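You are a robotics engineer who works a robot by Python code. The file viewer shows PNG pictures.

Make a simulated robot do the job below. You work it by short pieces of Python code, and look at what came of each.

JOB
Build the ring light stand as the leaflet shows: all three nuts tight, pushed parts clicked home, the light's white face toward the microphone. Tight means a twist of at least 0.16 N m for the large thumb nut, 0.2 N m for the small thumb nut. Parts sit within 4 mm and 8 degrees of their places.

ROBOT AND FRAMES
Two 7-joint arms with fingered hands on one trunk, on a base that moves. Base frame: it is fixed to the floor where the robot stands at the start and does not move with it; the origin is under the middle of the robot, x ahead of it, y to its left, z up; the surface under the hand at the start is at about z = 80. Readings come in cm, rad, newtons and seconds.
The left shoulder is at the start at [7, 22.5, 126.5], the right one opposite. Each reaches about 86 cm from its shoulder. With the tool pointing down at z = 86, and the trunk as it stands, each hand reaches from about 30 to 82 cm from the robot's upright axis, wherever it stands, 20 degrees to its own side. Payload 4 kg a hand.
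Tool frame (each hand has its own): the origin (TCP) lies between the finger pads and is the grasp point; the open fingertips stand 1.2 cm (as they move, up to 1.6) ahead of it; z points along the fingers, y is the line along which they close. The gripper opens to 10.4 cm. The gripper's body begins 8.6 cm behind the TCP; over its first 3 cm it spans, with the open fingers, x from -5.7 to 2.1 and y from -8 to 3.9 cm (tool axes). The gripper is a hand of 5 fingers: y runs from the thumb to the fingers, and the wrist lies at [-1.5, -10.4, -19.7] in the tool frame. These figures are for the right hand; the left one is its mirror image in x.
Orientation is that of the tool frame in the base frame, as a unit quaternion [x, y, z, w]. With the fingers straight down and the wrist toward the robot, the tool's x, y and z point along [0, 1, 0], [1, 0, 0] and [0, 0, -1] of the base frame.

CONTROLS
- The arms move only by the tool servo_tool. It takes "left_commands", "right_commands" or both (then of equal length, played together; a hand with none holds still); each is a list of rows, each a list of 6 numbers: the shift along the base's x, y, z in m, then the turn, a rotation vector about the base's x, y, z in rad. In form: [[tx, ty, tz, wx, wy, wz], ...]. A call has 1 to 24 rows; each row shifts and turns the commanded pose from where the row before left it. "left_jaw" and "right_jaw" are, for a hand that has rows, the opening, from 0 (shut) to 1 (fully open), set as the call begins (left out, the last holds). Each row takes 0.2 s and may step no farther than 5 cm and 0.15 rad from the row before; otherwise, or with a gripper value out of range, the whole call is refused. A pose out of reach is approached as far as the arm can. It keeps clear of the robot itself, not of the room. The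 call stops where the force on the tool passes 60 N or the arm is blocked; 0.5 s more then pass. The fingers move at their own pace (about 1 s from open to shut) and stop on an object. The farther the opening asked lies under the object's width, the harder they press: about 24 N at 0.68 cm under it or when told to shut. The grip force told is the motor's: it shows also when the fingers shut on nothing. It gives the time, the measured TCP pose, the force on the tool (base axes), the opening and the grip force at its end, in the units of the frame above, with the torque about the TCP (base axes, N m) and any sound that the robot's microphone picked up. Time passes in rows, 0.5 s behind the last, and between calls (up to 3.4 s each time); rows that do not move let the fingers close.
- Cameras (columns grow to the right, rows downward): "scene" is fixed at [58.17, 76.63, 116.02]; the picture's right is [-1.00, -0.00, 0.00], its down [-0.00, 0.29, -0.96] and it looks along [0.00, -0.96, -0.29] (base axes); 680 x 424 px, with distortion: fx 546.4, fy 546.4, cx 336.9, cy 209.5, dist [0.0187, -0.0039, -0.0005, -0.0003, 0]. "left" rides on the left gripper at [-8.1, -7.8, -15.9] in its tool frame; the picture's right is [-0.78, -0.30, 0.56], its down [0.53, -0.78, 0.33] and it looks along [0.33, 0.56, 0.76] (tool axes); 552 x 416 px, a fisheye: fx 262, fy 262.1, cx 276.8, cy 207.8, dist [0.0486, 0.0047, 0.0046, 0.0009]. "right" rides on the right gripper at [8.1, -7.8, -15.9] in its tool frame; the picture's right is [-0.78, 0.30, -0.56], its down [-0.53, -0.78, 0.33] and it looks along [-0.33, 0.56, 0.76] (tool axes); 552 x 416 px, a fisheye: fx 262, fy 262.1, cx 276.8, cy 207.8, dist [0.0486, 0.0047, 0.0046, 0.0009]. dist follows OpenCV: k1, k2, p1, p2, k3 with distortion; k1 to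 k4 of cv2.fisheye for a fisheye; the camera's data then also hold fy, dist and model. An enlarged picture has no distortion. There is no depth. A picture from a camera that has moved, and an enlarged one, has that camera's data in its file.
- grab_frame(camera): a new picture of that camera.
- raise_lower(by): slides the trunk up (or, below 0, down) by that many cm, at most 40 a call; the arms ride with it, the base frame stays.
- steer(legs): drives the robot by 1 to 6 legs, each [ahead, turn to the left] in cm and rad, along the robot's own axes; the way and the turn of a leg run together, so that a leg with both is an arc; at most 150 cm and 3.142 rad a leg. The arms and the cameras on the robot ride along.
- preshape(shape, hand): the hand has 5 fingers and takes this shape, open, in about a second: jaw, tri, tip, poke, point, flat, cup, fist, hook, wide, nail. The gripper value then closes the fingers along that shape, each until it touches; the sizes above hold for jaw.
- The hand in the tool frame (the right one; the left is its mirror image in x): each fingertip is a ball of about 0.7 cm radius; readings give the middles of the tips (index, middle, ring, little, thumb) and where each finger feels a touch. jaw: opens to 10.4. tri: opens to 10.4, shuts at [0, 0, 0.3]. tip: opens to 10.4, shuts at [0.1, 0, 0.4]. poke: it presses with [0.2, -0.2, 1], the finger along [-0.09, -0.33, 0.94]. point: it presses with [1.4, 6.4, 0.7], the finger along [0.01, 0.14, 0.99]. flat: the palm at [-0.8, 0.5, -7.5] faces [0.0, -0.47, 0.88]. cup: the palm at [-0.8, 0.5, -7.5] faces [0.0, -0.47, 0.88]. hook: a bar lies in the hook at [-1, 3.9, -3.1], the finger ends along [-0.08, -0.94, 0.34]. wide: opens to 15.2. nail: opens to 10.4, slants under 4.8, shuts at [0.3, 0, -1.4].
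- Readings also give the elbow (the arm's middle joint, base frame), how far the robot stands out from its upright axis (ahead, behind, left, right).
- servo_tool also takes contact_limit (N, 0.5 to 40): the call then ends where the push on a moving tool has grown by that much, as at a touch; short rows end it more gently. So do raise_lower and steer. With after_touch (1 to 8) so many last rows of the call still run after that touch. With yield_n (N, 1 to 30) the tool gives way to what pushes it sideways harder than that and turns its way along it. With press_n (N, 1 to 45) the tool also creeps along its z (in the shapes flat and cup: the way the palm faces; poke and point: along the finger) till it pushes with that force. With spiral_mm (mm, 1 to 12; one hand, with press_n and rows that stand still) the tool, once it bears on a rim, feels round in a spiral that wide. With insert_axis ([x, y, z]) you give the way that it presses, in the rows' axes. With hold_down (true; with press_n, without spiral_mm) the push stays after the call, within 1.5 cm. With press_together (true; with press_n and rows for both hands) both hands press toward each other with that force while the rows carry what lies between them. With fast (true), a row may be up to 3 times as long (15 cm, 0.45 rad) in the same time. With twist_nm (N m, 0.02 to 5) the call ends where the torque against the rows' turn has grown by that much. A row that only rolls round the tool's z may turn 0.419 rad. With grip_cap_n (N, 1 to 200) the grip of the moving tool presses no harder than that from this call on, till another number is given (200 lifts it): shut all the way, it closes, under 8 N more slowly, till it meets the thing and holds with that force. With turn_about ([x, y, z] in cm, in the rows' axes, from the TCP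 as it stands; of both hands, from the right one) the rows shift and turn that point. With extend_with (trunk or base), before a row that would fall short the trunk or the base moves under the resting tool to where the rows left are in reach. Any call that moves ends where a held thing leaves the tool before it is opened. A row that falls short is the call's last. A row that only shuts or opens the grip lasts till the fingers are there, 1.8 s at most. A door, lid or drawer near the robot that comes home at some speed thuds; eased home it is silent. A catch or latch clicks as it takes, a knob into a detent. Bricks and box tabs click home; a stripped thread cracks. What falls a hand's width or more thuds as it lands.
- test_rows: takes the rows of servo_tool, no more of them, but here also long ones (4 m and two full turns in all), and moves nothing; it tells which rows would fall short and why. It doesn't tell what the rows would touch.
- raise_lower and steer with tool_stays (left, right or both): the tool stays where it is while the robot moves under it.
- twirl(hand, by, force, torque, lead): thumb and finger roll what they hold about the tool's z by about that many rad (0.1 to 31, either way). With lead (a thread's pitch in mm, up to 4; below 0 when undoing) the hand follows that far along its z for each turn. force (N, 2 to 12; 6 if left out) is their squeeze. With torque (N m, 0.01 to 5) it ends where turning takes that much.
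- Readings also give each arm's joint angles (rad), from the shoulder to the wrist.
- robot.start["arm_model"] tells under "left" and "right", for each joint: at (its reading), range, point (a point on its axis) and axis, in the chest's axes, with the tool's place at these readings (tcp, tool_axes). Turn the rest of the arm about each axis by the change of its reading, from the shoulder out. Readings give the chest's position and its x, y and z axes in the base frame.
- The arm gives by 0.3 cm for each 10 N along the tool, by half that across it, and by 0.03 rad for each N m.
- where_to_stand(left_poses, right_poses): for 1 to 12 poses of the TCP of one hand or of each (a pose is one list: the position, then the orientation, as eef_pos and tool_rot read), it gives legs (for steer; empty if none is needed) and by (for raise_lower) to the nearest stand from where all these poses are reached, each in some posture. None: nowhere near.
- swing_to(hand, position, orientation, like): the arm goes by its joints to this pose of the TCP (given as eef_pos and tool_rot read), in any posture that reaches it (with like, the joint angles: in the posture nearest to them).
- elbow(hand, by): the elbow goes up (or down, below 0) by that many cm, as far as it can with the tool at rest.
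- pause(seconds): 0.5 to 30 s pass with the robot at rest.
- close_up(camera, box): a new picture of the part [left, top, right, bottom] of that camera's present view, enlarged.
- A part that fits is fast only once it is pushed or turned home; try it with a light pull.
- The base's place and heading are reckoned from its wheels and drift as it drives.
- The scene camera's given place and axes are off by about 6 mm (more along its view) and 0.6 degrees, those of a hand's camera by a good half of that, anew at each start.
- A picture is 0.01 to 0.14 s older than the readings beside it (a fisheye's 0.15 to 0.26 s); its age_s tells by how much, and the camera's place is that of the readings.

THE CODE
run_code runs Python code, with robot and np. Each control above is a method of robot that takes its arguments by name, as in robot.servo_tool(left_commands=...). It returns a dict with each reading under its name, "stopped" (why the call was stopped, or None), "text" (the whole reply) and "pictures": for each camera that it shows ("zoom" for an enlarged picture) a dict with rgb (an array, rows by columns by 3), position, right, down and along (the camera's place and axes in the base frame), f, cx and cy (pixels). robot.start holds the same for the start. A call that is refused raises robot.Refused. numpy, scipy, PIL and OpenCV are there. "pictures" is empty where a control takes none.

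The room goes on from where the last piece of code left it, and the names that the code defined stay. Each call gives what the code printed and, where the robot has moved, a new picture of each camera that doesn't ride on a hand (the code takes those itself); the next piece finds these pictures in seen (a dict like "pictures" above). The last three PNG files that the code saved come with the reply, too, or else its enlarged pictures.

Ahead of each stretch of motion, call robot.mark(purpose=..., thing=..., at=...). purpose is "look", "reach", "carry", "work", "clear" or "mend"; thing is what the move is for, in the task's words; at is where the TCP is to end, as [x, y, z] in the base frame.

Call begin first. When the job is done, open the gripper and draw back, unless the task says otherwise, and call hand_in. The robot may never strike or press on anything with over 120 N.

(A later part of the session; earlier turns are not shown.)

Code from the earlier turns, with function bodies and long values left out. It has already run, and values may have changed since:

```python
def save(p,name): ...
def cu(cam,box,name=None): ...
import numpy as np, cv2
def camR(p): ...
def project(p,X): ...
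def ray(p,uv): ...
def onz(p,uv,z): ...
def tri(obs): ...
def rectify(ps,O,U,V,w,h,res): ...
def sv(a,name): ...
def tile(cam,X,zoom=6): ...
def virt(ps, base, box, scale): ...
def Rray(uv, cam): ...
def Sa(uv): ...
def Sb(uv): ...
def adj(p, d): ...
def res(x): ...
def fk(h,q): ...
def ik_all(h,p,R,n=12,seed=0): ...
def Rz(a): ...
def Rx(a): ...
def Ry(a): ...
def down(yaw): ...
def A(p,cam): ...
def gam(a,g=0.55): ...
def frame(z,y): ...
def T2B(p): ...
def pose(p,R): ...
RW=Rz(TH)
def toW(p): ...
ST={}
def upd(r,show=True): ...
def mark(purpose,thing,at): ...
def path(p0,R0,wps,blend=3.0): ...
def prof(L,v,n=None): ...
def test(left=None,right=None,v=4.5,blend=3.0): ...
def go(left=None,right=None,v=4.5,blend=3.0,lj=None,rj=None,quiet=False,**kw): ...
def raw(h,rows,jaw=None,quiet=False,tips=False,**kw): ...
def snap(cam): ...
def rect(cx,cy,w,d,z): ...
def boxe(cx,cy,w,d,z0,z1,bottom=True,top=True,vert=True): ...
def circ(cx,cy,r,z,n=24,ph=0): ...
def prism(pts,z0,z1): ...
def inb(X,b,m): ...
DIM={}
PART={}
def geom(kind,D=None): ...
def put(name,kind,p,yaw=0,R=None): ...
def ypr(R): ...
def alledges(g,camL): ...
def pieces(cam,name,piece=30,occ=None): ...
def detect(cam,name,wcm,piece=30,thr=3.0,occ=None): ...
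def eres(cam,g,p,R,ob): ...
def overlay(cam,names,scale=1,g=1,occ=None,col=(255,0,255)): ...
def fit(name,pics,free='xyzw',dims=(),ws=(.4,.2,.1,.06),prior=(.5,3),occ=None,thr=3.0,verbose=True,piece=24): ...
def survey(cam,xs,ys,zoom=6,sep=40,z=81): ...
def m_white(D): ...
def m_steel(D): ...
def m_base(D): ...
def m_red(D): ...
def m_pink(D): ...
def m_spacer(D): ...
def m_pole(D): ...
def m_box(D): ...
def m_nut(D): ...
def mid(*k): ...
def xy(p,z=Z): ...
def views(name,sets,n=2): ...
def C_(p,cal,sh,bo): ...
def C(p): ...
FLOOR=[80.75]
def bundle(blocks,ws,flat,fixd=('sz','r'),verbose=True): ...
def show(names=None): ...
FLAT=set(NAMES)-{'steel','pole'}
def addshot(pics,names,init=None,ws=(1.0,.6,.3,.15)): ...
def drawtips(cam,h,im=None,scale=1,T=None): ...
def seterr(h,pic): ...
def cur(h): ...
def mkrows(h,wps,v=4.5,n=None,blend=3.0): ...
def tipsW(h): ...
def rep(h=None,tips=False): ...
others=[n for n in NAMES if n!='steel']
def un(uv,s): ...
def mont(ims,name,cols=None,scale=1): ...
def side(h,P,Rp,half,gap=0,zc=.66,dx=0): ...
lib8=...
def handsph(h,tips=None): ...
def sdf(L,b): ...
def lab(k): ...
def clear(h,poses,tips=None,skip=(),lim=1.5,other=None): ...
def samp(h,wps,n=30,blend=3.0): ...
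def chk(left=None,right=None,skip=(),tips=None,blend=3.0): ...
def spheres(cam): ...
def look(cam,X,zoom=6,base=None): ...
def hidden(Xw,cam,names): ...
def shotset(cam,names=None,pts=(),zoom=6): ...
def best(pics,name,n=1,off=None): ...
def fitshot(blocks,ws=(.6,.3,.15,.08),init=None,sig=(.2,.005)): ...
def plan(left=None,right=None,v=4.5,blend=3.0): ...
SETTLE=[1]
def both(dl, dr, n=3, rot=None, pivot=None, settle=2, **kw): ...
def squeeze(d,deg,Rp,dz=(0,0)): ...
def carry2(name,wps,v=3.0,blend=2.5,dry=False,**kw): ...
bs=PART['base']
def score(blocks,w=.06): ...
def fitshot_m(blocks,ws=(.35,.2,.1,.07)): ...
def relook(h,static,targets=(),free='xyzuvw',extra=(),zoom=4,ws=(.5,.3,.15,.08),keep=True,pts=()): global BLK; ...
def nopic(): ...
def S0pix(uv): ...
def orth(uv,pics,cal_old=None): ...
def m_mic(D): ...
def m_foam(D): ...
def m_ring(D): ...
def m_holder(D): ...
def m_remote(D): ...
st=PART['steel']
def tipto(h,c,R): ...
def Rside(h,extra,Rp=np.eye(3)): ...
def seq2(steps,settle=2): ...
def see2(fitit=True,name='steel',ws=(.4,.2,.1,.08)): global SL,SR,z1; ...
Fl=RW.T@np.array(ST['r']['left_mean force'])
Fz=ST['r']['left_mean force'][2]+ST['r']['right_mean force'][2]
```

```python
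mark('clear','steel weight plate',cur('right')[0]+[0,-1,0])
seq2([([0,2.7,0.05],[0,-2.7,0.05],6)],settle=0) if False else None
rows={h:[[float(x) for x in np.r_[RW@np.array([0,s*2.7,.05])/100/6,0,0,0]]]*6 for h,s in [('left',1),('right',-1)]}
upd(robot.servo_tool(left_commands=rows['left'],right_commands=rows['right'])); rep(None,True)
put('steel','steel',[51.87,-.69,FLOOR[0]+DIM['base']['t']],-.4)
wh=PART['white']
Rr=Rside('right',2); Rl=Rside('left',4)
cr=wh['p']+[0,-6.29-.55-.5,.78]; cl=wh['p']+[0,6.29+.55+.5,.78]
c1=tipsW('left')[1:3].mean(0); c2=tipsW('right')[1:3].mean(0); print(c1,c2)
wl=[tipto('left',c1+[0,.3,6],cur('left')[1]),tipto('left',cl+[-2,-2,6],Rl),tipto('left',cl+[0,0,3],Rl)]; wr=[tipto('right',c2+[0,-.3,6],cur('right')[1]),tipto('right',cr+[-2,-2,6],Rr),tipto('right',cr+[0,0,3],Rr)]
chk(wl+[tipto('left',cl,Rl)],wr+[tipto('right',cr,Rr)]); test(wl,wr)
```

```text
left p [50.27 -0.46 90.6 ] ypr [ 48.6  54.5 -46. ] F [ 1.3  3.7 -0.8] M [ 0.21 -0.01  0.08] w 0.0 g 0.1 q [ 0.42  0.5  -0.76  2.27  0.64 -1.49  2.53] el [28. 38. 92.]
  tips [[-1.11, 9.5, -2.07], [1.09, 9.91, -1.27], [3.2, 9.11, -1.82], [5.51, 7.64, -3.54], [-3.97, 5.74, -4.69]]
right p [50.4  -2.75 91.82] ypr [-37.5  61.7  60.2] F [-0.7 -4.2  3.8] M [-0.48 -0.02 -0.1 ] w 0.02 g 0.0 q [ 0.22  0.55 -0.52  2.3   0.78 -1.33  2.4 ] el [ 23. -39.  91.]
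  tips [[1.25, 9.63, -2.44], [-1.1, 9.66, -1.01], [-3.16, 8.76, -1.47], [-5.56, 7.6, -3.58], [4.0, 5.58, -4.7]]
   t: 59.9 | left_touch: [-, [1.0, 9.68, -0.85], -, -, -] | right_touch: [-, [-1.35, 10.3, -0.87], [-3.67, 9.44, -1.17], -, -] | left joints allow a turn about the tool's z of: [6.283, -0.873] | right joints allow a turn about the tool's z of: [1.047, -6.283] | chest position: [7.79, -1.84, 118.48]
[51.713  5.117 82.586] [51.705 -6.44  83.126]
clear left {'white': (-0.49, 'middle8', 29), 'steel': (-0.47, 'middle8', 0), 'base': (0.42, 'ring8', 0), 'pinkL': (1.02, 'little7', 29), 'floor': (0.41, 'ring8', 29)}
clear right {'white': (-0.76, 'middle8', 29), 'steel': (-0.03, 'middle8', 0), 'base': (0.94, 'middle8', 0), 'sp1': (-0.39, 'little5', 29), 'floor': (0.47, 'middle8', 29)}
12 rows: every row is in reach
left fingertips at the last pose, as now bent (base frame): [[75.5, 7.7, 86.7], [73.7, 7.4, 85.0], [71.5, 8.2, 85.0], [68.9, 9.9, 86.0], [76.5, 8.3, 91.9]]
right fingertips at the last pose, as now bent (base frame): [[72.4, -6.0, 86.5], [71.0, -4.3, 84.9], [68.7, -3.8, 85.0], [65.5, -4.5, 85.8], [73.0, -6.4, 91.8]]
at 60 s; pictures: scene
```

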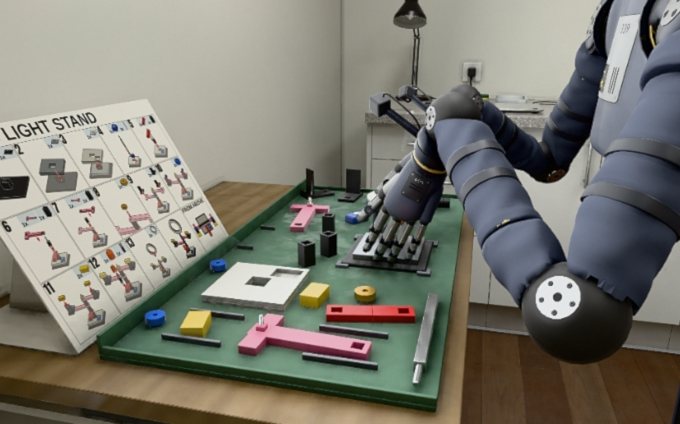

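```python
lib8=lib8.replace("((-4.8,2.9,-8.2),7.0)","((-4.8,2.9,-8.2),6.65)").replace("((-3,3,-8.2),9.0)","((-3,3,-8.2),8.9)").replace("((-1.1,3.1,-8.3),9.5)","((-1.1,3.1,-8.3),9.7)")
open('/workdir/lib8.py','w').write(lib8); exec(lib8[:lib8.index('def sdf')])
FLT={'left':np.array([[-1.2,9.35,-2.1],[1.13,10.6,-1.96],[3.28,9.71,-2.36],[5.51,7.64,-3.54],[-3.97,5.7,-4.7]])}; FLT['right']=FLT['left']*[-1,1,1]
for h in FLT: ST[h]['tips']=FLT[h].copy()
c1=tipsW('left')[1:3].mean(0); c2=tipsW('right')[1:3].mean(0); print(c1,c2)
Rr=Rside('right',0); cr=wh['p']+[.5,-6.29-.55-.45,.78]; cl=wh['p']+[.5,6.29+.55+.45,.78]
wl=[tipto('left',c1+[0,.9,.8],cur('left')[1]),tipto('left',c1+[0,1,6],cur('left')[1]),tipto('left',cl+[-2,-2,6],Rl),tipto('left',cl+[0,0,2.5],Rl)]; wr=[tipto('right',c2+[0,-.9,.8],cur('right')[1]),tipto('right',c2+[0,-1,6],cur('right')[1]),tipto('right',cr+[-2,-2,6],Rr),tipto('right',cr+[0,0,2.5],Rr)]
chk(wl+[tipto('left',cl,Rl)],wr+[tipto('right',cr,Rr)])
```

```text
[51.804  5.952 82.284] [51.826 -7.586 82.479]
clear left {'white': (0.37, 'ring8', 29), 'steel': (0.4, 'ring8', 0), 'base': (0.12, 'ring8', 0), 'pinkL': (1.49, 'little7', 29), 'floor': (0.08, 'middle8', 29)}
clear right {'white': (0.37, 'middle8', 29), 'steel': (0.66, 'ring8', 0), 'base': (0.32, 'ring8', 0), 'sp1': (0.4, 'little5', 29), 'floor': (0.08, 'middle8', 29)}
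at 60 s; pictures: none, as the robot has not moved
```

```python
mark('reach','white cover',tipto('right',cr,Rr)[0])
go(wl,wr,v=4,blend=2,quiet=True); rep(None,True)
others=[n for n in others if n!='white']+['steel']
z1=look('scene',wh['p']+[0,0,2],5)
bl,SL=relook('left',others+['white'],pts=[wh['p']],keep=False,zoom=3.5); br,SR=relook('right',others+['white'],pts=[wh['p']],keep=False,zoom=3.5)
z2=look('scene',bs['p']+[0,0,2],6); fit('steel',[z2]+best(SL,'steel')+best(SR,'steel'),'xyzuvw',ws=(.2,.1,.08))
mont([drawtips(C(p),'right',drawtips(C(p),'left',overlay(C(p),['white','sp1'],1,.8))) for p in [z1,SL[0],SR[0]]]+[overlay(C(z2),['steel','base'],1,.7)],'b.png',3)
```

```text
left p [67.89 18.69 92.94] ypr [ 47.4  56.5 -47.7] F [-0.3  0.5  0.7] M [-0.01 -0.02  0.03] w 0.0 g 0.0 q [ 0.62  0.68 -0.42  1.64  1.18 -1.38  1.88] el [31. 43. 98.]
  tips [[-1.12, 9.4, -2.2], [0.98, 10.69, -1.89], [3.32, 9.81, -2.43], [5.51, 7.64, -3.54], [-3.97, 5.74, -4.69]]
right p [68.04 17.56 92.02] ypr [-50.4  53.8  44.2] F [ 0.7  0.3 -0.5] M [-0.    0.01 -0.03] w 0.02 g 0.1 q [ 0.95 -0.03 -0.96  1.32  0.69 -1.29  2.46] el [ 42. -20. 100.]
  tips [[1.25, 9.63, -2.44], [-1.09, 10.61, -1.9], [-3.32, 9.7, -2.41], [-5.56, 7.6, -3.58], [4.0, 5.58, -4.7]]
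   t: 62.7 | left_mean force: [0.03, 0.11, -0.07] | right_mean force: [0.21, 0.5, 0.29] | left joints allow a turn about the tool's z of: [3.142, -1.745] | right joints allow a turn about the tool's z of: [1.396, -3.316] | chest position: [7.89, -1.77, 118.48]
left33 [180, 180, 113] [ 0.25 -0.54 -0.05] [-0.4  0.8 -6.6]
err left [ 0.17 -0.53 -0.04] [-0.4  0.8 -6.6]
right34 [249, 229, 115] [ 0.06 -0.22 -0.25] [-1.5 -5.1 -0.9]
err right [ 0.15 -0.25 -0.27] [-1.5 -5.1 -0.9]
steel [51.794 -0.656 81.615] ypr [-0.23 -0.02  0.16] {} n [40, 44, 42] med [0.4, 0.45, 0.67] sd [0.014 0.015 0.016 0.002 0.002 0.003]
at 63 s; pictures: scene, b.png
```

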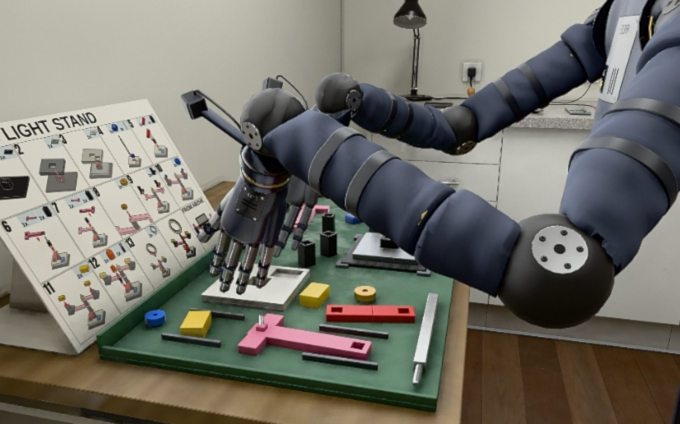

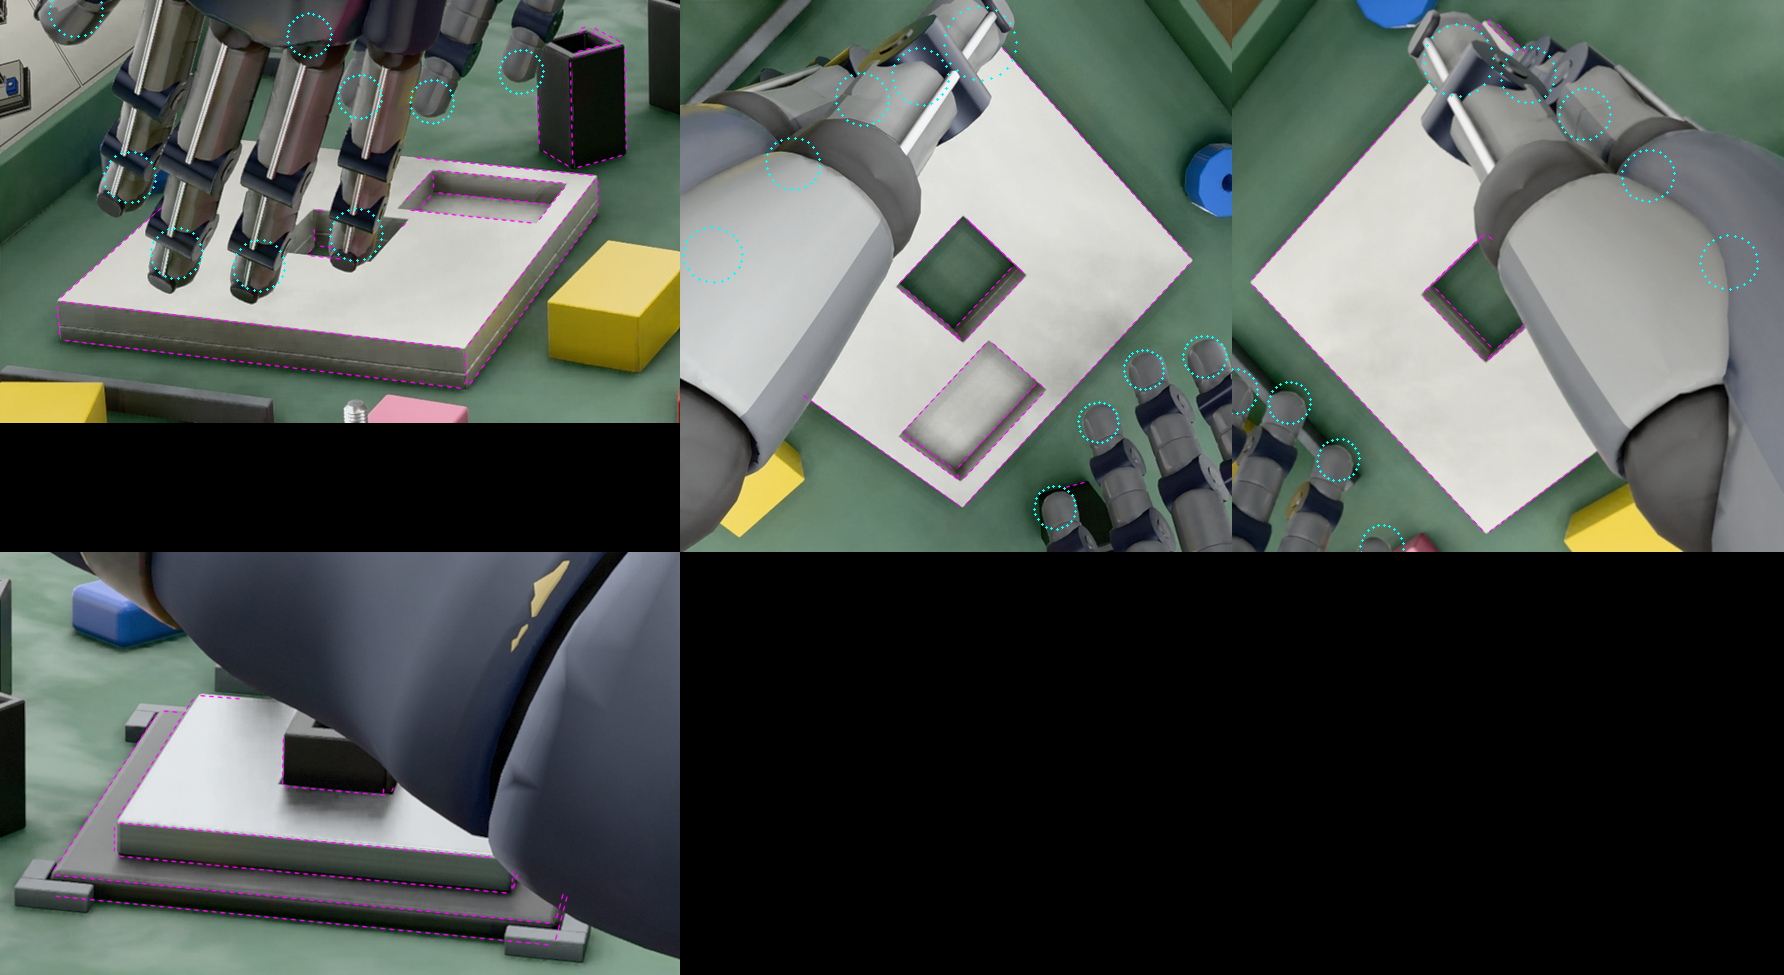

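```python
cr=wh['p']+[.5,-6.29-.55-.42,.72]; cl=wh['p']+[.5,6.29+.55+.42,.85]
go([tipto('left',cl,Rl)],[tipto('right',cr,Rr)],v=1.3,quiet=True); rep(None,True)
for h in ['left','right']: print(h,((tipsW(h)-wh['p'])@wh['R'])[1:3].round(2).tolist())
W=squeeze(1.85,3,wh['R'],(0.08,0.08))
go(W['left'],W['right'],v=.7,quiet=True); rep(None,True)
see2(name='white',ws=(.3,.15,.08))
```

```text
left p [68.02 18.91 90.13] ypr [ 47.1  56.  -48.4] F [0.5 0.5 2.3] M [ 0.06 -0.03  0.01] w 0.0 g 0.1 q [ 0.57  0.67 -0.42  1.62  1.16 -1.32  1.85] el [31. 43. 97.]
  tips [[-1.12, 9.4, -2.2], [0.98, 10.69, -1.89], [3.22, 9.84, -2.41], [5.51, 7.64, -3.54], [-3.97, 5.74, -4.69]]
right p [68.01 17.15 89.65] ypr [-50.7  53.4  43.9] F [0.3 0.7 1.1] M [-0.02 -0.01  0.03] w 0.02 g 0.0 q [ 0.91 -0.02 -0.98  1.32  0.66 -1.26  2.45] el [ 42. -20.  99.]
  tips [[1.25, 9.63, -2.44], [-1.09, 10.61, -1.9], [-3.32, 9.7, -2.41], [-5.56, 7.6, -3.58], [4.0, 5.58, -4.7]]
   t: 63.8 | left_mean force: [0.33, 0.4, 1.09] | left_touch: [-, [1.51, 11.45, -1.82], [3.8, 10.58, -2.32], -, -] | right_mean force: [-0.27, -0.18, -0.04] | left joints allow a turn about the tool's z of: [2.967, -1.745] | right joints allow a turn about the tool's z of: [1.396, -3.142] | chest position: [7.88, -1.76, 118.48]
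left [[1.93, 7.26, 0.73], [-0.51, 7.38, 0.69]]
right [[1.78, -7.21, 0.67], [-0.68, -7.31, 0.69]]
left p [68.14 18.15 90.34] ypr [ 45.8  57.1 -50. ] F [-0.9  7.9  3. ] M [0.86 0.05 0.12] w 0.0 g 0.0 q [ 0.57  0.66 -0.42  1.62  1.16 -1.31  1.86] el [31. 42. 97.]
  tips [[-1.12, 9.4, -2.2], [1.09, 10.69, -2.18], [3.26, 9.97, -2.63], [5.51, 7.64, -3.54], [-3.97, 5.74, -4.69]]
right p [68.12 17.96 89.84] ypr [-50.3  54.4  44.8] F [-1.1 -7.3  0.5] M [-0.67  0.01 -0.19] w 0.02 g 0.1 q [ 0.95 -0.01 -1.04  1.29  0.72 -1.21  2.5 ] el [ 43. -20. 100.]
  tips [[1.25, 9.63, -2.44], [-1.17, 10.82, -2.12], [-3.31, 9.94, -2.57], [-5.56, 7.6, -3.58], [4.0, 5.58, -4.7]]
   t: 65.5 | left_mean force: [1.28, 6.96, 2.36] | left_touch: [-, [1.16, 10.79, -1.84], [3.42, 10.0, -2.26], -, -] | right_mean force: [-2.2, -5.82, 0.96] | right_touch: [-, [-1.08, 10.65, -1.8], [-3.36, 9.69, -2.21], -, -] | left joints allow a turn about the tool's z of: [2.967, -1.745] | right joints allow a turn about the tool's z of: [1.396, -2.967] | chest position: [7.84, -1.75, 118.48]
left35 [139, 139, 99] [ 0.17 -0.46  0.05] [-0.9  1.1 -5.2]
err left [ 0.09 -0.47  0.07] [-0.9  1.1 -5.2]
right36 [230, 229, 150] [-0.01 -0.27 -0.23] [ 1.  -1.9 -1.4]
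err right [ 0.04 -0.25 -0.22] [ 1.  -1.9 -1.4]
white [68.978 17.988 80.828] ypr [0.33 0.02 0.07] {} n [80, 94, 44] med [0.29, 0.23, 0.3] sd [0.003 0.005 0.005 0.001 0.001 0.001]
left [[1.79, 6.37, 0.94], [-0.54, 6.49, 0.8]]
right [[1.54, -6.77, 0.64], [-0.82, -6.79, 0.67]]
at 65 s; pictures: scene, b.png
```

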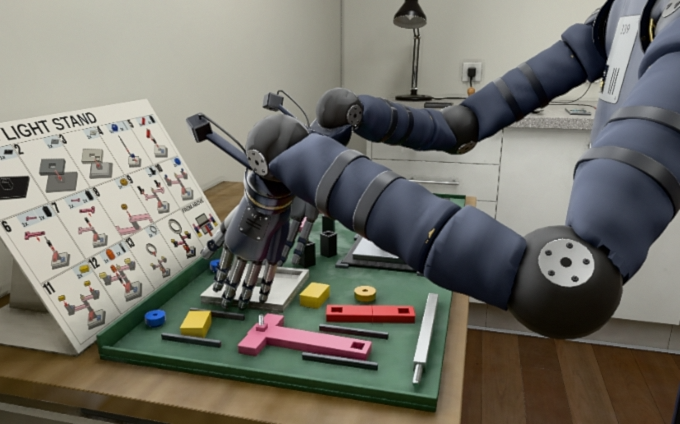

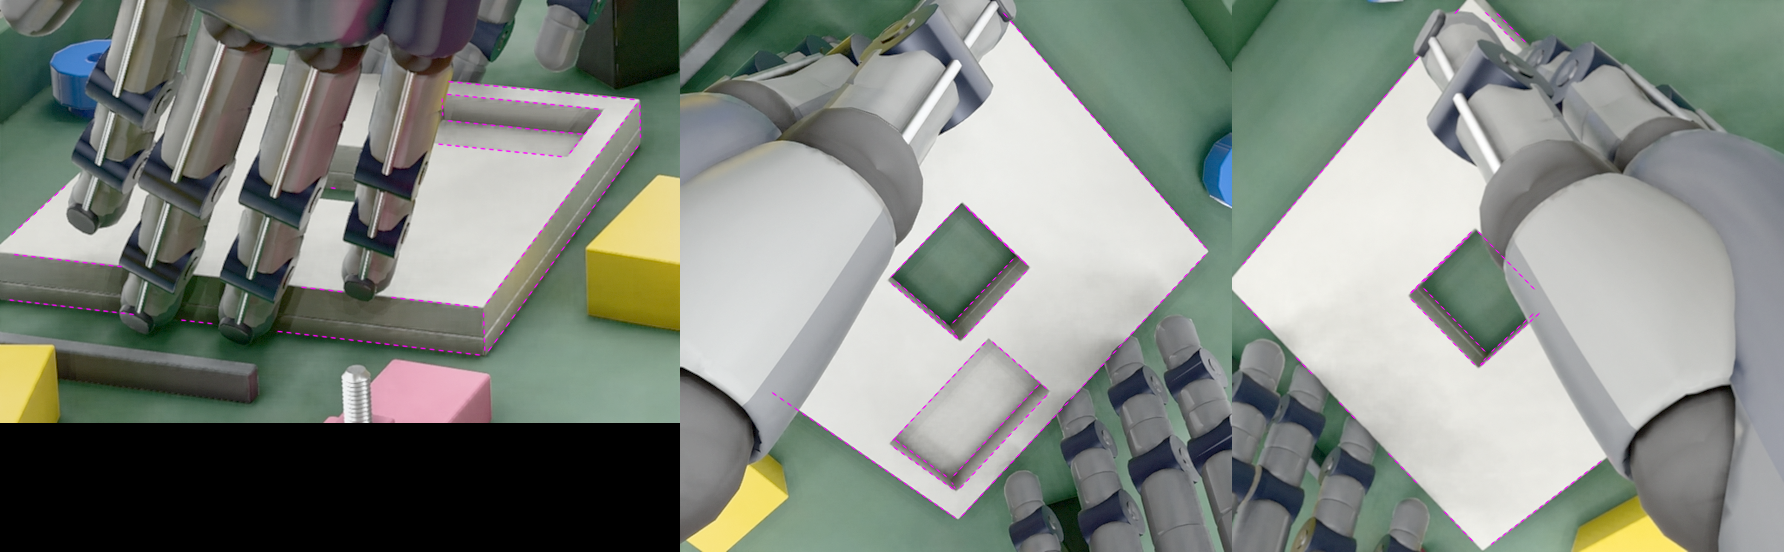

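```python
mark('carry','white cover',[50.5,-.5,91])
seq2([([0,-.35,.1],[0,.35,.05],1),([0,0,1.2],[0,0,1.2],3)],settle=2)
OFF={'left':np.array([0,-1.3,.1]),'right':np.array([0,1.3,.1])}
wh['p']=wh['p']+[0,0,1.0]
Fz=ST['r']['left_mean force'][2]+ST['r']['right_mean force'][2]
wp=[(wh['p']+[0,0,4.6],wh['R']),(bs['p']+[1,1,5.8],bs['R']@Rx(5)),(bs['p']+[0,-.6,4.4],bs['R']@Rx(8))]
carry2('white',wp,v=2.6,dry=True)
if Fz<-.6:
    carry2('white',wp,v=2.6)
    see2(name='white',ws=(.6,.4,.2,.1,.08)); show(['base'])
```

```text
left meanF [ 0.3 13.1 -0.9] tips [[70.67, 24.27, 82.95], [68.25, 24.25, 82.97]] touch [None, [1.02, 10.49, -1.61], [3.34, 9.59, -2.09], None, None]
right meanF [ -0.4 -13.2   0.1] tips [[70.66, 11.19, 82.67], [68.3, 11.13, 82.75]] touch [None, [-1.03, 10.54, -1.58], [-3.2, 9.59, -2.07], None, None]
None
clear left {}
clear right {}
16 every row is in reach
left fingertips at the last pose, as now bent (base frame): [[54.2, -9.8, 88.9], [53.0, -8.5, 86.9], [50.6, -7.9, 86.9], [47.7, -7.2, 88.2], [55.1, -9.3, 94.1]]
right fingertips at the last pose, as now bent (base frame): [[51.8, -19.5, 87.7], [50.3, -18.9, 85.7], [48.0, -18.4, 85.8], [45.0, -17.9, 87.0], [52.2, -20.7, 92.9]]
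left p [50.9  -2.76 94.85] ypr [ 54.2  50.2 -39.7] F [-0.  16.5  1.1] M [ 1.35 -0.05  0.24] w 0.0 g 0.1 q [ 0.62  0.37 -0.83  2.26  0.65 -1.75  2.64] el [34. 33. 94.]
  tips [[-1.23, 9.34, -2.1], [1.13, 10.66, -1.94], [3.33, 9.8, -2.39], [5.51, 7.64, -3.54], [-3.97, 5.74, -4.69]]
right p [50.96 -2.8  94.45] ypr [-44.7  59.3  52.8] F [ -0.  -17.1  -2.1] M [-1.33  0.06 -0.25] w 0.02 g 0.1 q [ 0.55  0.72 -0.78  2.34  0.85 -1.33  2.68] el [ 30. -43.  97.]
  tips [[1.25, 9.63, -2.44], [-0.96, 10.56, -2.04], [-3.15, 9.79, -2.37], [-5.56, 7.6, -3.58], [4.0, 5.58, -4.7]]
   t: 70.9 | left_mean force: [3.73, 15.28, 1.14] | left_touch: [-, [1.08, 10.56, -1.56], [3.28, 9.6, -1.98], -, -] | right_mean force: [-4.35, -15.4, -2.07] | right_touch: [-, [-1.02, 10.4, -1.58], [-3.36, 9.59, -1.97], -, -] | left joints allow a turn about the tool's z of: [6.283, -0.698] | right joints allow a turn about the tool's z of: [0.873, -6.283] | chest position: [7.88, -1.8, 118.47]
left37 [240, 240, 124] [ 0.02 -0.57 -0.13] [ 2.4  2.  -4.7]
err left [-0.06 -0.52 -0.14] [ 2.4  2.  -4.7]
right38 [93, 93, 93] [-0.   -0.19 -0.23] [-0.4 -2.4 -0.2]
err right [ 0.04 -0.2  -0.24] [-0.4 -2.4 -0.2]
white [51.696 -1.654 85.567] ypr [ 0.29 -1.06  5.87] {} n [57, 94, 49] med [0.73, 0.2, 0.47] sd [0.003 0.006 0.006 0.001 0.001 0.001]
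left [[1.73, 6.22, 0.73], [-0.68, 6.28, 0.75]]
right [[1.81, -6.72, 0.69], [-0.54, -6.63, 0.59]]
base [51.87 -0.69 80.83] [-0.3  0.  -0. ]
at 71 s; pictures: scene, b.png
```

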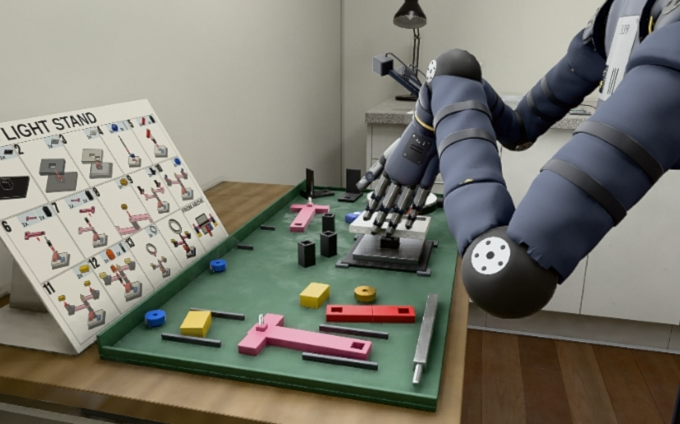

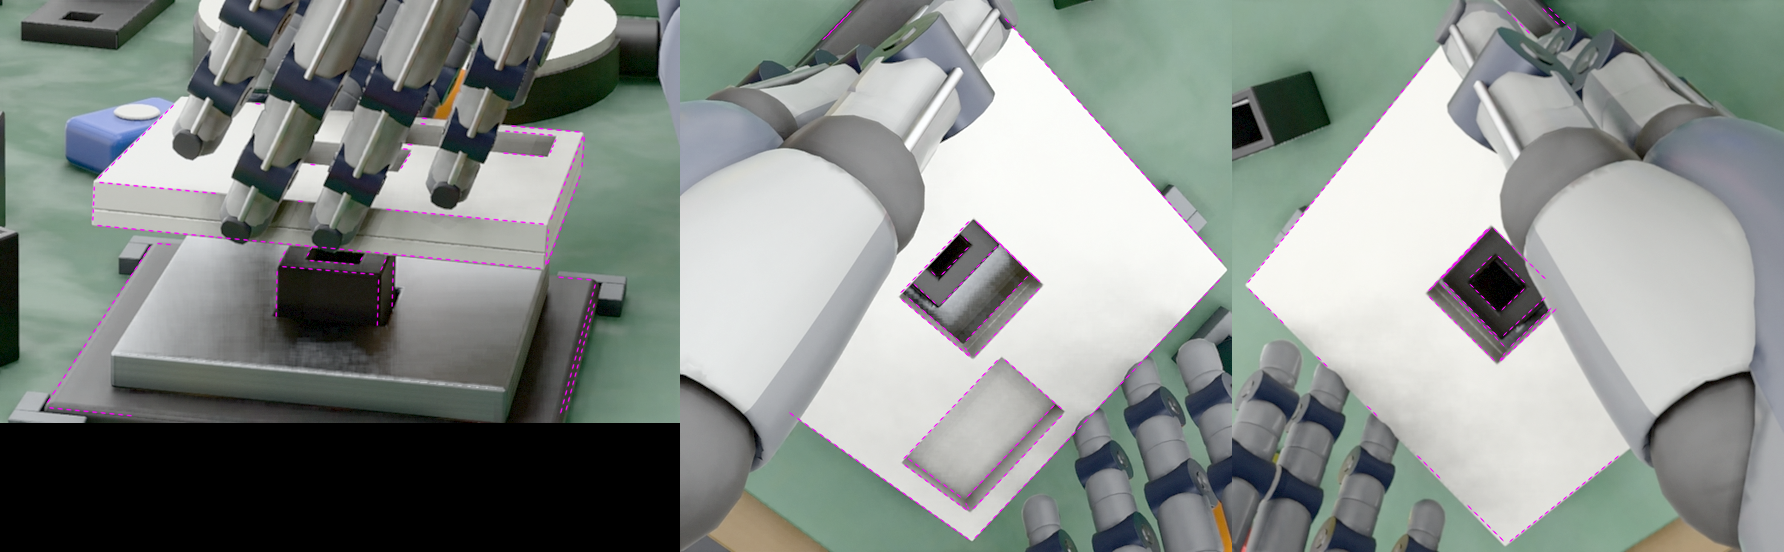

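```python
carry2('white',[(np.array([51.87,-1.15,84.45]),bs['R']@Rx(8.5)),(np.array([51.87,-.95,84.16]),bs['R']@Rx(8.5)),(np.array([51.87,-.52,84.12]),bs['R']@Rx(8.5))],v=.5,blend=.15)
see2(name='white',ws=(.3,.15,.08))
```

```text
left p [51.17 -2.15 92.98] ypr [ 56.3  48.7 -36.2] F [-0.1 13.4  1.9] M [ 1.17 -0.02  0.25] w 0.0 g 0.1 q [ 0.61  0.38 -0.85  2.23  0.65 -1.74  2.61] el [34. 33. 94.]
  tips [[-1.23, 9.34, -2.1], [1.13, 10.66, -1.94], [3.33, 9.8, -2.39], [5.51, 7.64, -3.54], [-3.97, 5.74, -4.69]]
right p [51.29 -1.96 93.02] ypr [-43.1  61.5  54.9] F [ -0.5 -17.6  -2.8] M [-1.45  0.04 -0.21] w 0.02 g 0.0 q [ 0.51  0.71 -0.81  2.3   0.83 -1.25  2.67] el [ 29. -43.  96.]
  tips [[1.25, 9.63, -2.44], [-1.12, 10.68, -2.08], [-3.33, 9.8, -2.48], [-5.56, 7.6, -3.58], [4.0, 5.58, -4.7]]
   t: 73.3 | left_mean force: [3.68, 14.6, 1.81] | left_touch: [-, [1.1, 10.55, -1.57], [3.33, 9.57, -1.98], -, -] | right_mean force: [-4.76, -17.1, -2.18] | right_touch: [-, [-1.12, 10.45, -1.62], [-3.33, 9.66, -2.07], -, -] | left joints allow a turn about the tool's z of: [6.283, -0.698] | right joints allow a turn about the tool's z of: [0.873, -6.283] | chest position: [7.94, -1.83, 118.34]
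left39 [250, 250, 153] [ 0.03 -0.52 -0.09] [ 3.4  0.7 -3.6]
err left [-0.01 -0.45 -0.11] [ 3.4  0.7 -3.6]
right40 [95, 95, 54] [-0.16 -0.22 -0.24] [-2.8  0.3 -1.1]
err right [-0.15 -0.26 -0.28] [-2.8  0.3 -1.1]
white [51.897 -0.632 83.945] ypr [-0.46  1.76  7.81] {} n [53, 89, 42] med [0.42, 0.17, 0.51] sd [0.003 0.008 0.008 0.001 0.001 0.001]
left [[1.79, 6.32, 0.87], [-0.61, 6.36, 0.81]]
right [[1.54, -6.72, 0.76], [-0.88, -6.68, 0.7]]
at 73 s; pictures: scene, b.png
```

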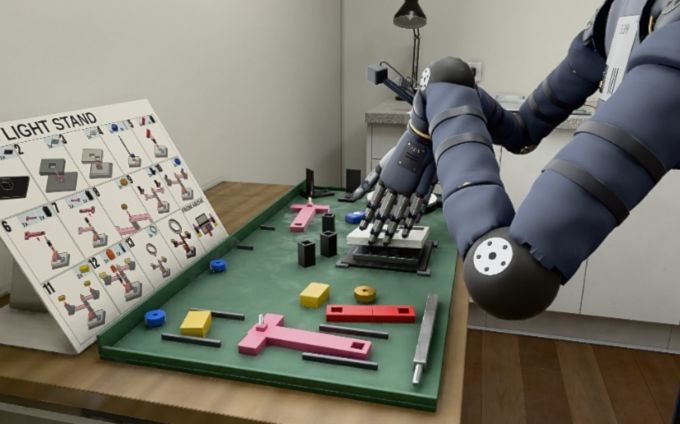

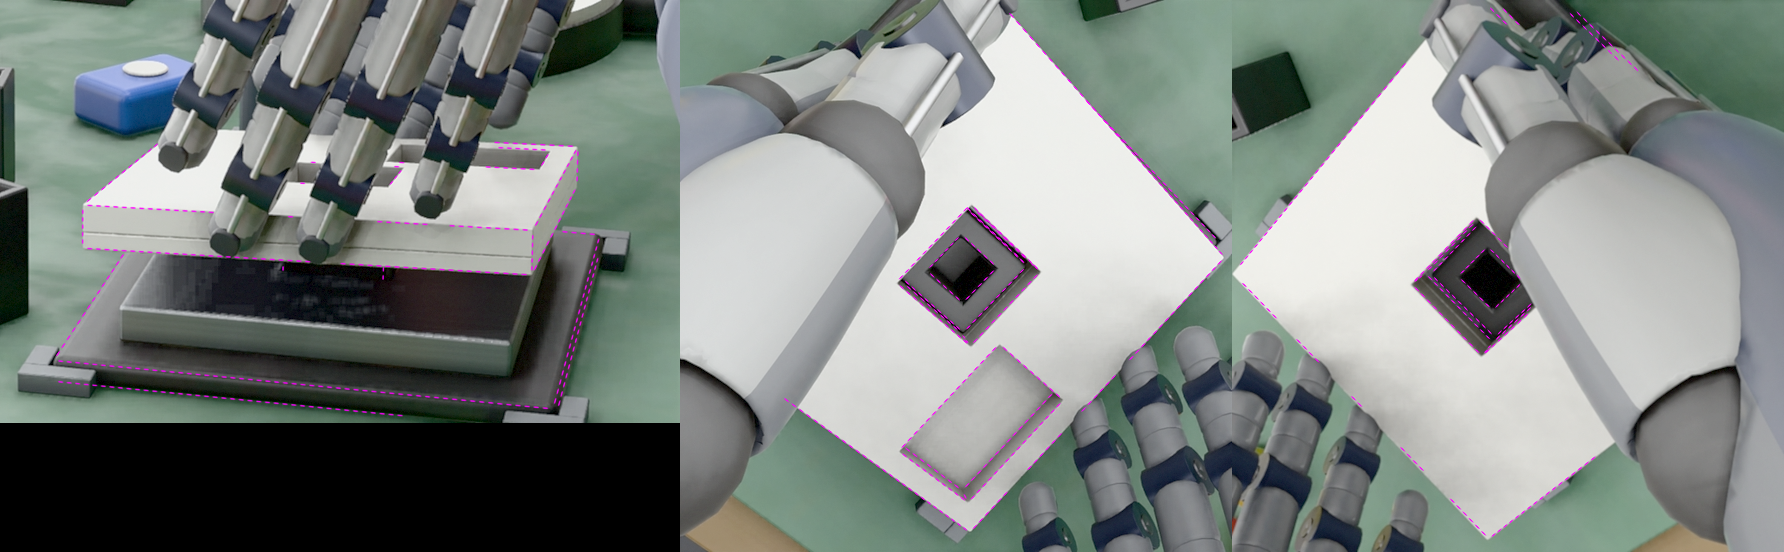

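```python
carry2('white',[(np.array([51.87,-.68,83.3]),bs['R']@Rx(.5)),(np.array([51.87,-.72,82.5]),bs['R'])],v=.5,blend=.2)
see2(name='white',ws=(.3,.15,.08))
```

```text
left p [50.93 -0.75 91.76] ypr [ 49.   53.7 -45.8] F [ 0.3 13.1  0.8] M [1.16 0.01 0.27] w 0.0 g 0.0 q [ 0.48  0.49 -0.78  2.27  0.65 -1.52  2.56] el [30. 37. 92.]
  tips [[-1.21, 9.47, -2.13], [1.06, 10.57, -2.02], [3.2, 9.74, -2.3], [5.51, 7.64, -3.54], [-3.97, 5.74, -4.69]]
right p [50.76 -0.96 91.71] ypr [-50.6  54.8  46.6] F [ -0.7 -16.6   4.1] M [-1.6   0.08 -0.38] w 0.02 g 0.1 q [ 0.57  0.62 -0.89  2.29  0.7  -1.41  2.7 ] el [ 32. -40.  95.]
  tips [[1.25, 9.63, -2.44], [-1.0, 10.62, -1.91], [-3.24, 9.71, -2.36], [-5.56, 7.6, -3.58], [4.0, 5.58, -4.7]]
   t: 76.9 | left_mean force: [3.73, 14.09, 0.16] | left_touch: [-, [0.95, 10.34, -1.6], [3.22, 9.54, -2.03], -, -] | right_mean force: [-5.41, -16.42, 2.98] | right_touch: [-, [-1.02, 10.43, -1.53], [-3.18, 9.52, -2.05], -, -] | left joints allow a turn about the tool's z of: [6.283, -0.873] | right joints allow a turn about the tool's z of: [0.873, -6.283] | chest position: [7.89, -1.8, 118.33]
left41 [278, 277, 155] [ 0.13 -0.57 -0.16] [ 2.5  1.1 -4.4]
err left [ 0.06 -0.52 -0.18] [ 2.5  1.1 -4.4]
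right42 [122, 122, 82] [-0.06 -0.22 -0.18] [-1.8 -0.   0.6]
err right [-0.06 -0.25 -0.2 ] [-1.8 -0.   0.6]
white [51.908 -0.594 82.766] ypr [-0.57 -0.    0.28] {} n [53, 86, 41] med [0.39, 0.24, 0.45] sd [0.003 0.006 0.006 0.001 0.001 0.001]
left [[1.84, 6.34, 0.76], [-0.47, 6.24, 0.63]]
right [[1.61, -6.74, 0.72], [-0.85, -6.72, 0.7]]
at 77 s; pictures: scene, b.png
```

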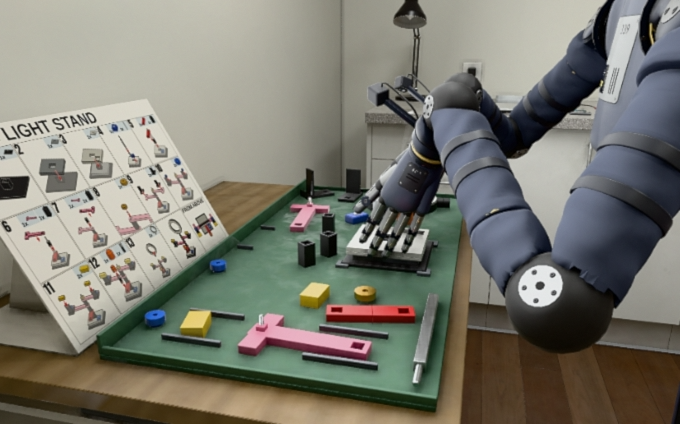

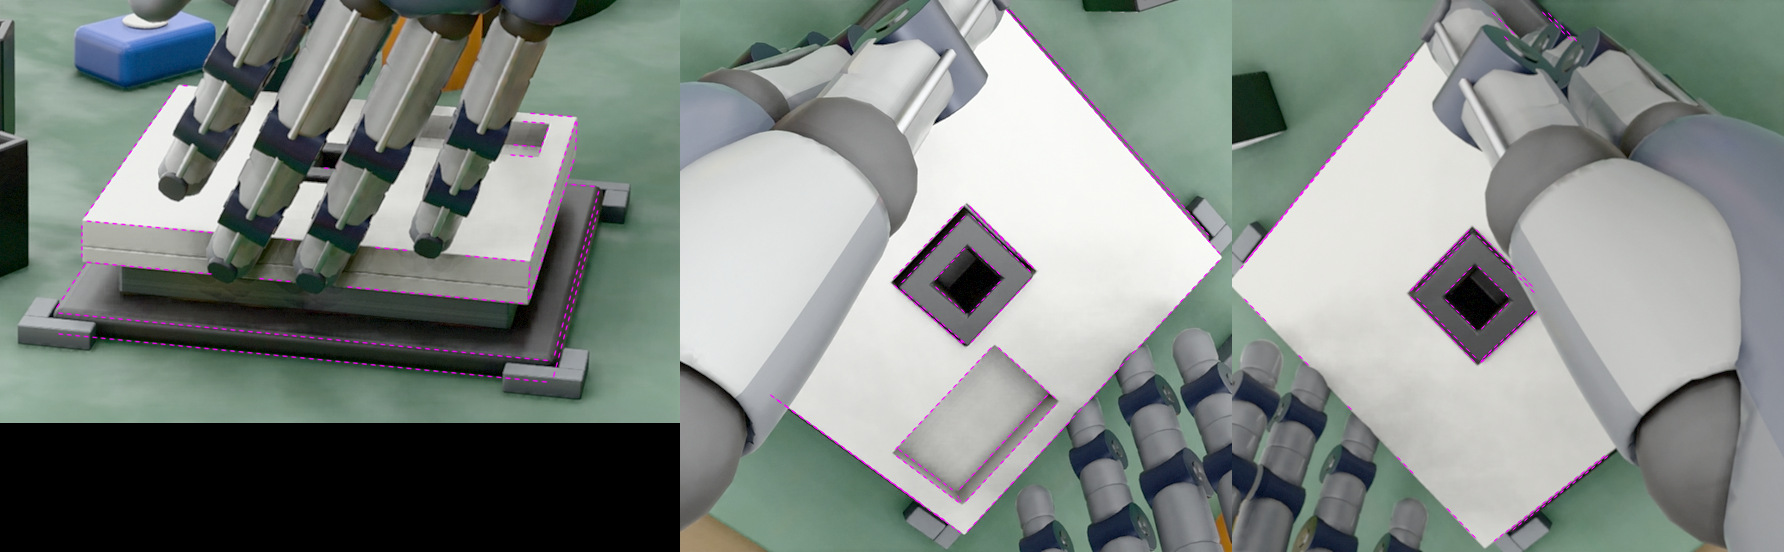

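```python
mark('clear','white cover',cur('right')[0]+[0,-3,10])
rows={h:[[float(x) for x in np.r_[RW@np.array([0,s*2.9,.2])/100/6,0,0,0]]]*6 for h,s in [('left',1),('right',-1)]}
upd(robot.servo_tool(left_commands=rows['left'],right_commands=rows['right']))
upd(robot.raise_lower(by=10)); rep(None,True)
rm=PART['remote']; po=PART['pole']; show(['remote','pole'])
Rrm=down(ypr(rm['R'])[0]); prm=rm['p']+[0,0,1.5]+Rrm[:,0]*.25
ppo=np.array([po['p'][0],po['p'][1]+8.6,FLOOR[0]+1.15]); Rpo=down(0)
for h in FLT: ST[h]['tips']=FLT[h].copy()
wl=[(cur('left')[0]+[0,8,-1],Rz(-15)@cur('left')[1]),(ppo+[0,0,8],Rpo)]; wr=[(cur('right')[0]+[1,-6,-1],Rz(15)@cur('right')[1]),(prm+[0,0,9],Rrm)]
chk(wl,wr); test(wl+[(ppo,Rpo)],wr+[(prm,Rrm)])
```

```text
left p [ 50.94   1.3  102.01] ypr [ 45.6  55.6 -49.2] F [-1.   0.2  0.4] M [0.02 0.01 0.  ] w 0.0 g 0.0 q [ 0.43  0.58 -0.72  2.29  0.74 -1.44  2.52] el [ 28.  39. 103.]
  tips [[-1.21, 9.47, -2.13], [1.16, 10.65, -1.88], [3.32, 9.83, -2.46], [5.51, 7.64, -3.54], [-3.97, 5.74, -4.69]]
right p [ 50.73  -2.79 101.91] ypr [-45.9  57.3  50.7] F [ 0.3 -0.1 -0.6] M [-0.02 -0.04  0.03] w 0.02 g 0.1 q [ 0.52  0.72 -0.84  2.31  0.78 -1.29  2.66] el [ 29. -43. 107.]
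  tips [[1.25, 9.63, -2.44], [-1.06, 10.62, -1.96], [-3.32, 9.79, -2.51], [-5.56, 7.6, -3.58], [4.0, 5.58, -4.7]]
   t: 80.3 | chest position: [7.88, -1.77, 128.43]
remote [ 61.53 -17.46  80.83] [53.2  0.   0. ]
pole [42.93 15.81 81.44] [ -0.1  -4.8 -89.4]
clear left {}
clear right {}
24 rows: every row is in reach
left fingertips at the last pose, as now bent (base frame): [[56.3, 11.0, 84.4], [58.0, 13.0, 84.2], [57.7, 15.3, 84.7], [56.1, 17.9, 85.9], [52.0, 9.1, 87.0]]
right fingertips at the last pose, as now bent (base frame): [[62.3, -23.8, 85.1], [64.5, -24.9, 84.6], [65.3, -27.1, 85.0], [65.1, -30.2, 86.2], [57.4, -24.2, 87.3]]
at 80 s; pictures: scene
```

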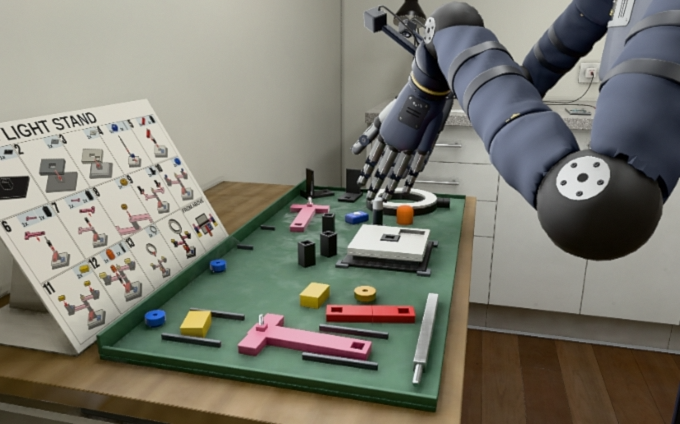

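```python
mark('reach','blue remote',prm)
SETTLE[0]=0
go(wl,wr,v=4.7,quiet=True)
upd(robot.preshape(shape='tri',hand='right')); upd(robot.preshape(shape='jaw',hand='left')); rep(None,True)
SETTLE[0]=2
put('pole','pole',[42.93,15.81,FLOOR[0]+.68],R=Rz(-.1)@Rx(-90))
FLAT|={'remote','ring','mstand','foam','h1','h2'}
STAT=['base','white','red','pinkL','pinkR','sp1','sp2','sp3','y1','y2','ring']
z1=look('scene',bs['p']+[0,0,2],6); fit('white',[z1],'xzw',ws=(.15,.08),prior=(.1,1))
b,SR=relook('right',STAT,pts=[rm['p']+[0,0,1],[56.3,-13.2,84],[51.6,-19.2,83],[67,-35,83],[75,-35,83]])
z2=look('scene',rm['p']+[0,0,1],6)
fit('remote',[SR[0],z2],'xyw',dims=['a','b','t','br'],ws=(.3,.15,.08))
mont([b]+[overlay(C(p),list(PART),1,.7) for p in SR[:5]],'b.png',3)
```

```text
left p [42.81 24.42 90.11] ypr [-0.1  0.1 -0.1] F [-1.2 -0.9 -1.1] M [ 0.02 -0.01  0.01] w 9.79 g 0.1 q [ 0.16  1.24 -0.91  2.45  0.16 -1.17  1.31] el [ 18.  53. 117.]
  tips [[-0.56, 6.12, 0.12], [1.08, 6.0, 0.33], [2.83, 6.25, -0.07], [4.46, 6.19, -2.18], [-0.7, -5.35, 0.42]]
right p [ 61.39 -17.34  91.52] ypr [53.1  0.   0.1] F [-0.2 -0.5  0.1] M [ 0.04 -0.02  0.  ] w 9.69 g 0.0 q [ 0.8   0.86 -1.04  1.72  1.22 -0.92 -0.23] el [ 32. -46. 113.]
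  tips [[0.82, 5.77, 0.27], [-0.89, 5.92, 0.45], [-2.46, -0.71, -5.46], [-3.73, -0.77, -6.13], [0.04, -5.95, 0.14]]
   t: 86.3 | chest position: [7.87, -1.76, 128.44]
white [51.768 -0.594 82.704] ypr [-0.29 -0.    0.28] {} n [74] med [0.64] sd [0.006 0.006 0.002]
right43 [312, 312, 312] [ 0.07 -0.11 -0.09] [-1.9 -3.5  1.1]
err right [ 0.12 -0.12 -0.05] [-1.9 -3.5  1.1]
remote [ 61.451 -17.576  80.831] ypr [52.98  0.    0.  ] {'a': 3.935, 'b': 2.946, 't': 1.678, 'br': 0.806} n [37, 24] med [0.23, 0.28] sd [0.01  0.012 0.011 0.042 0.018 0.017 0.01 ]
at 93 s; pictures: scene, b.png
```

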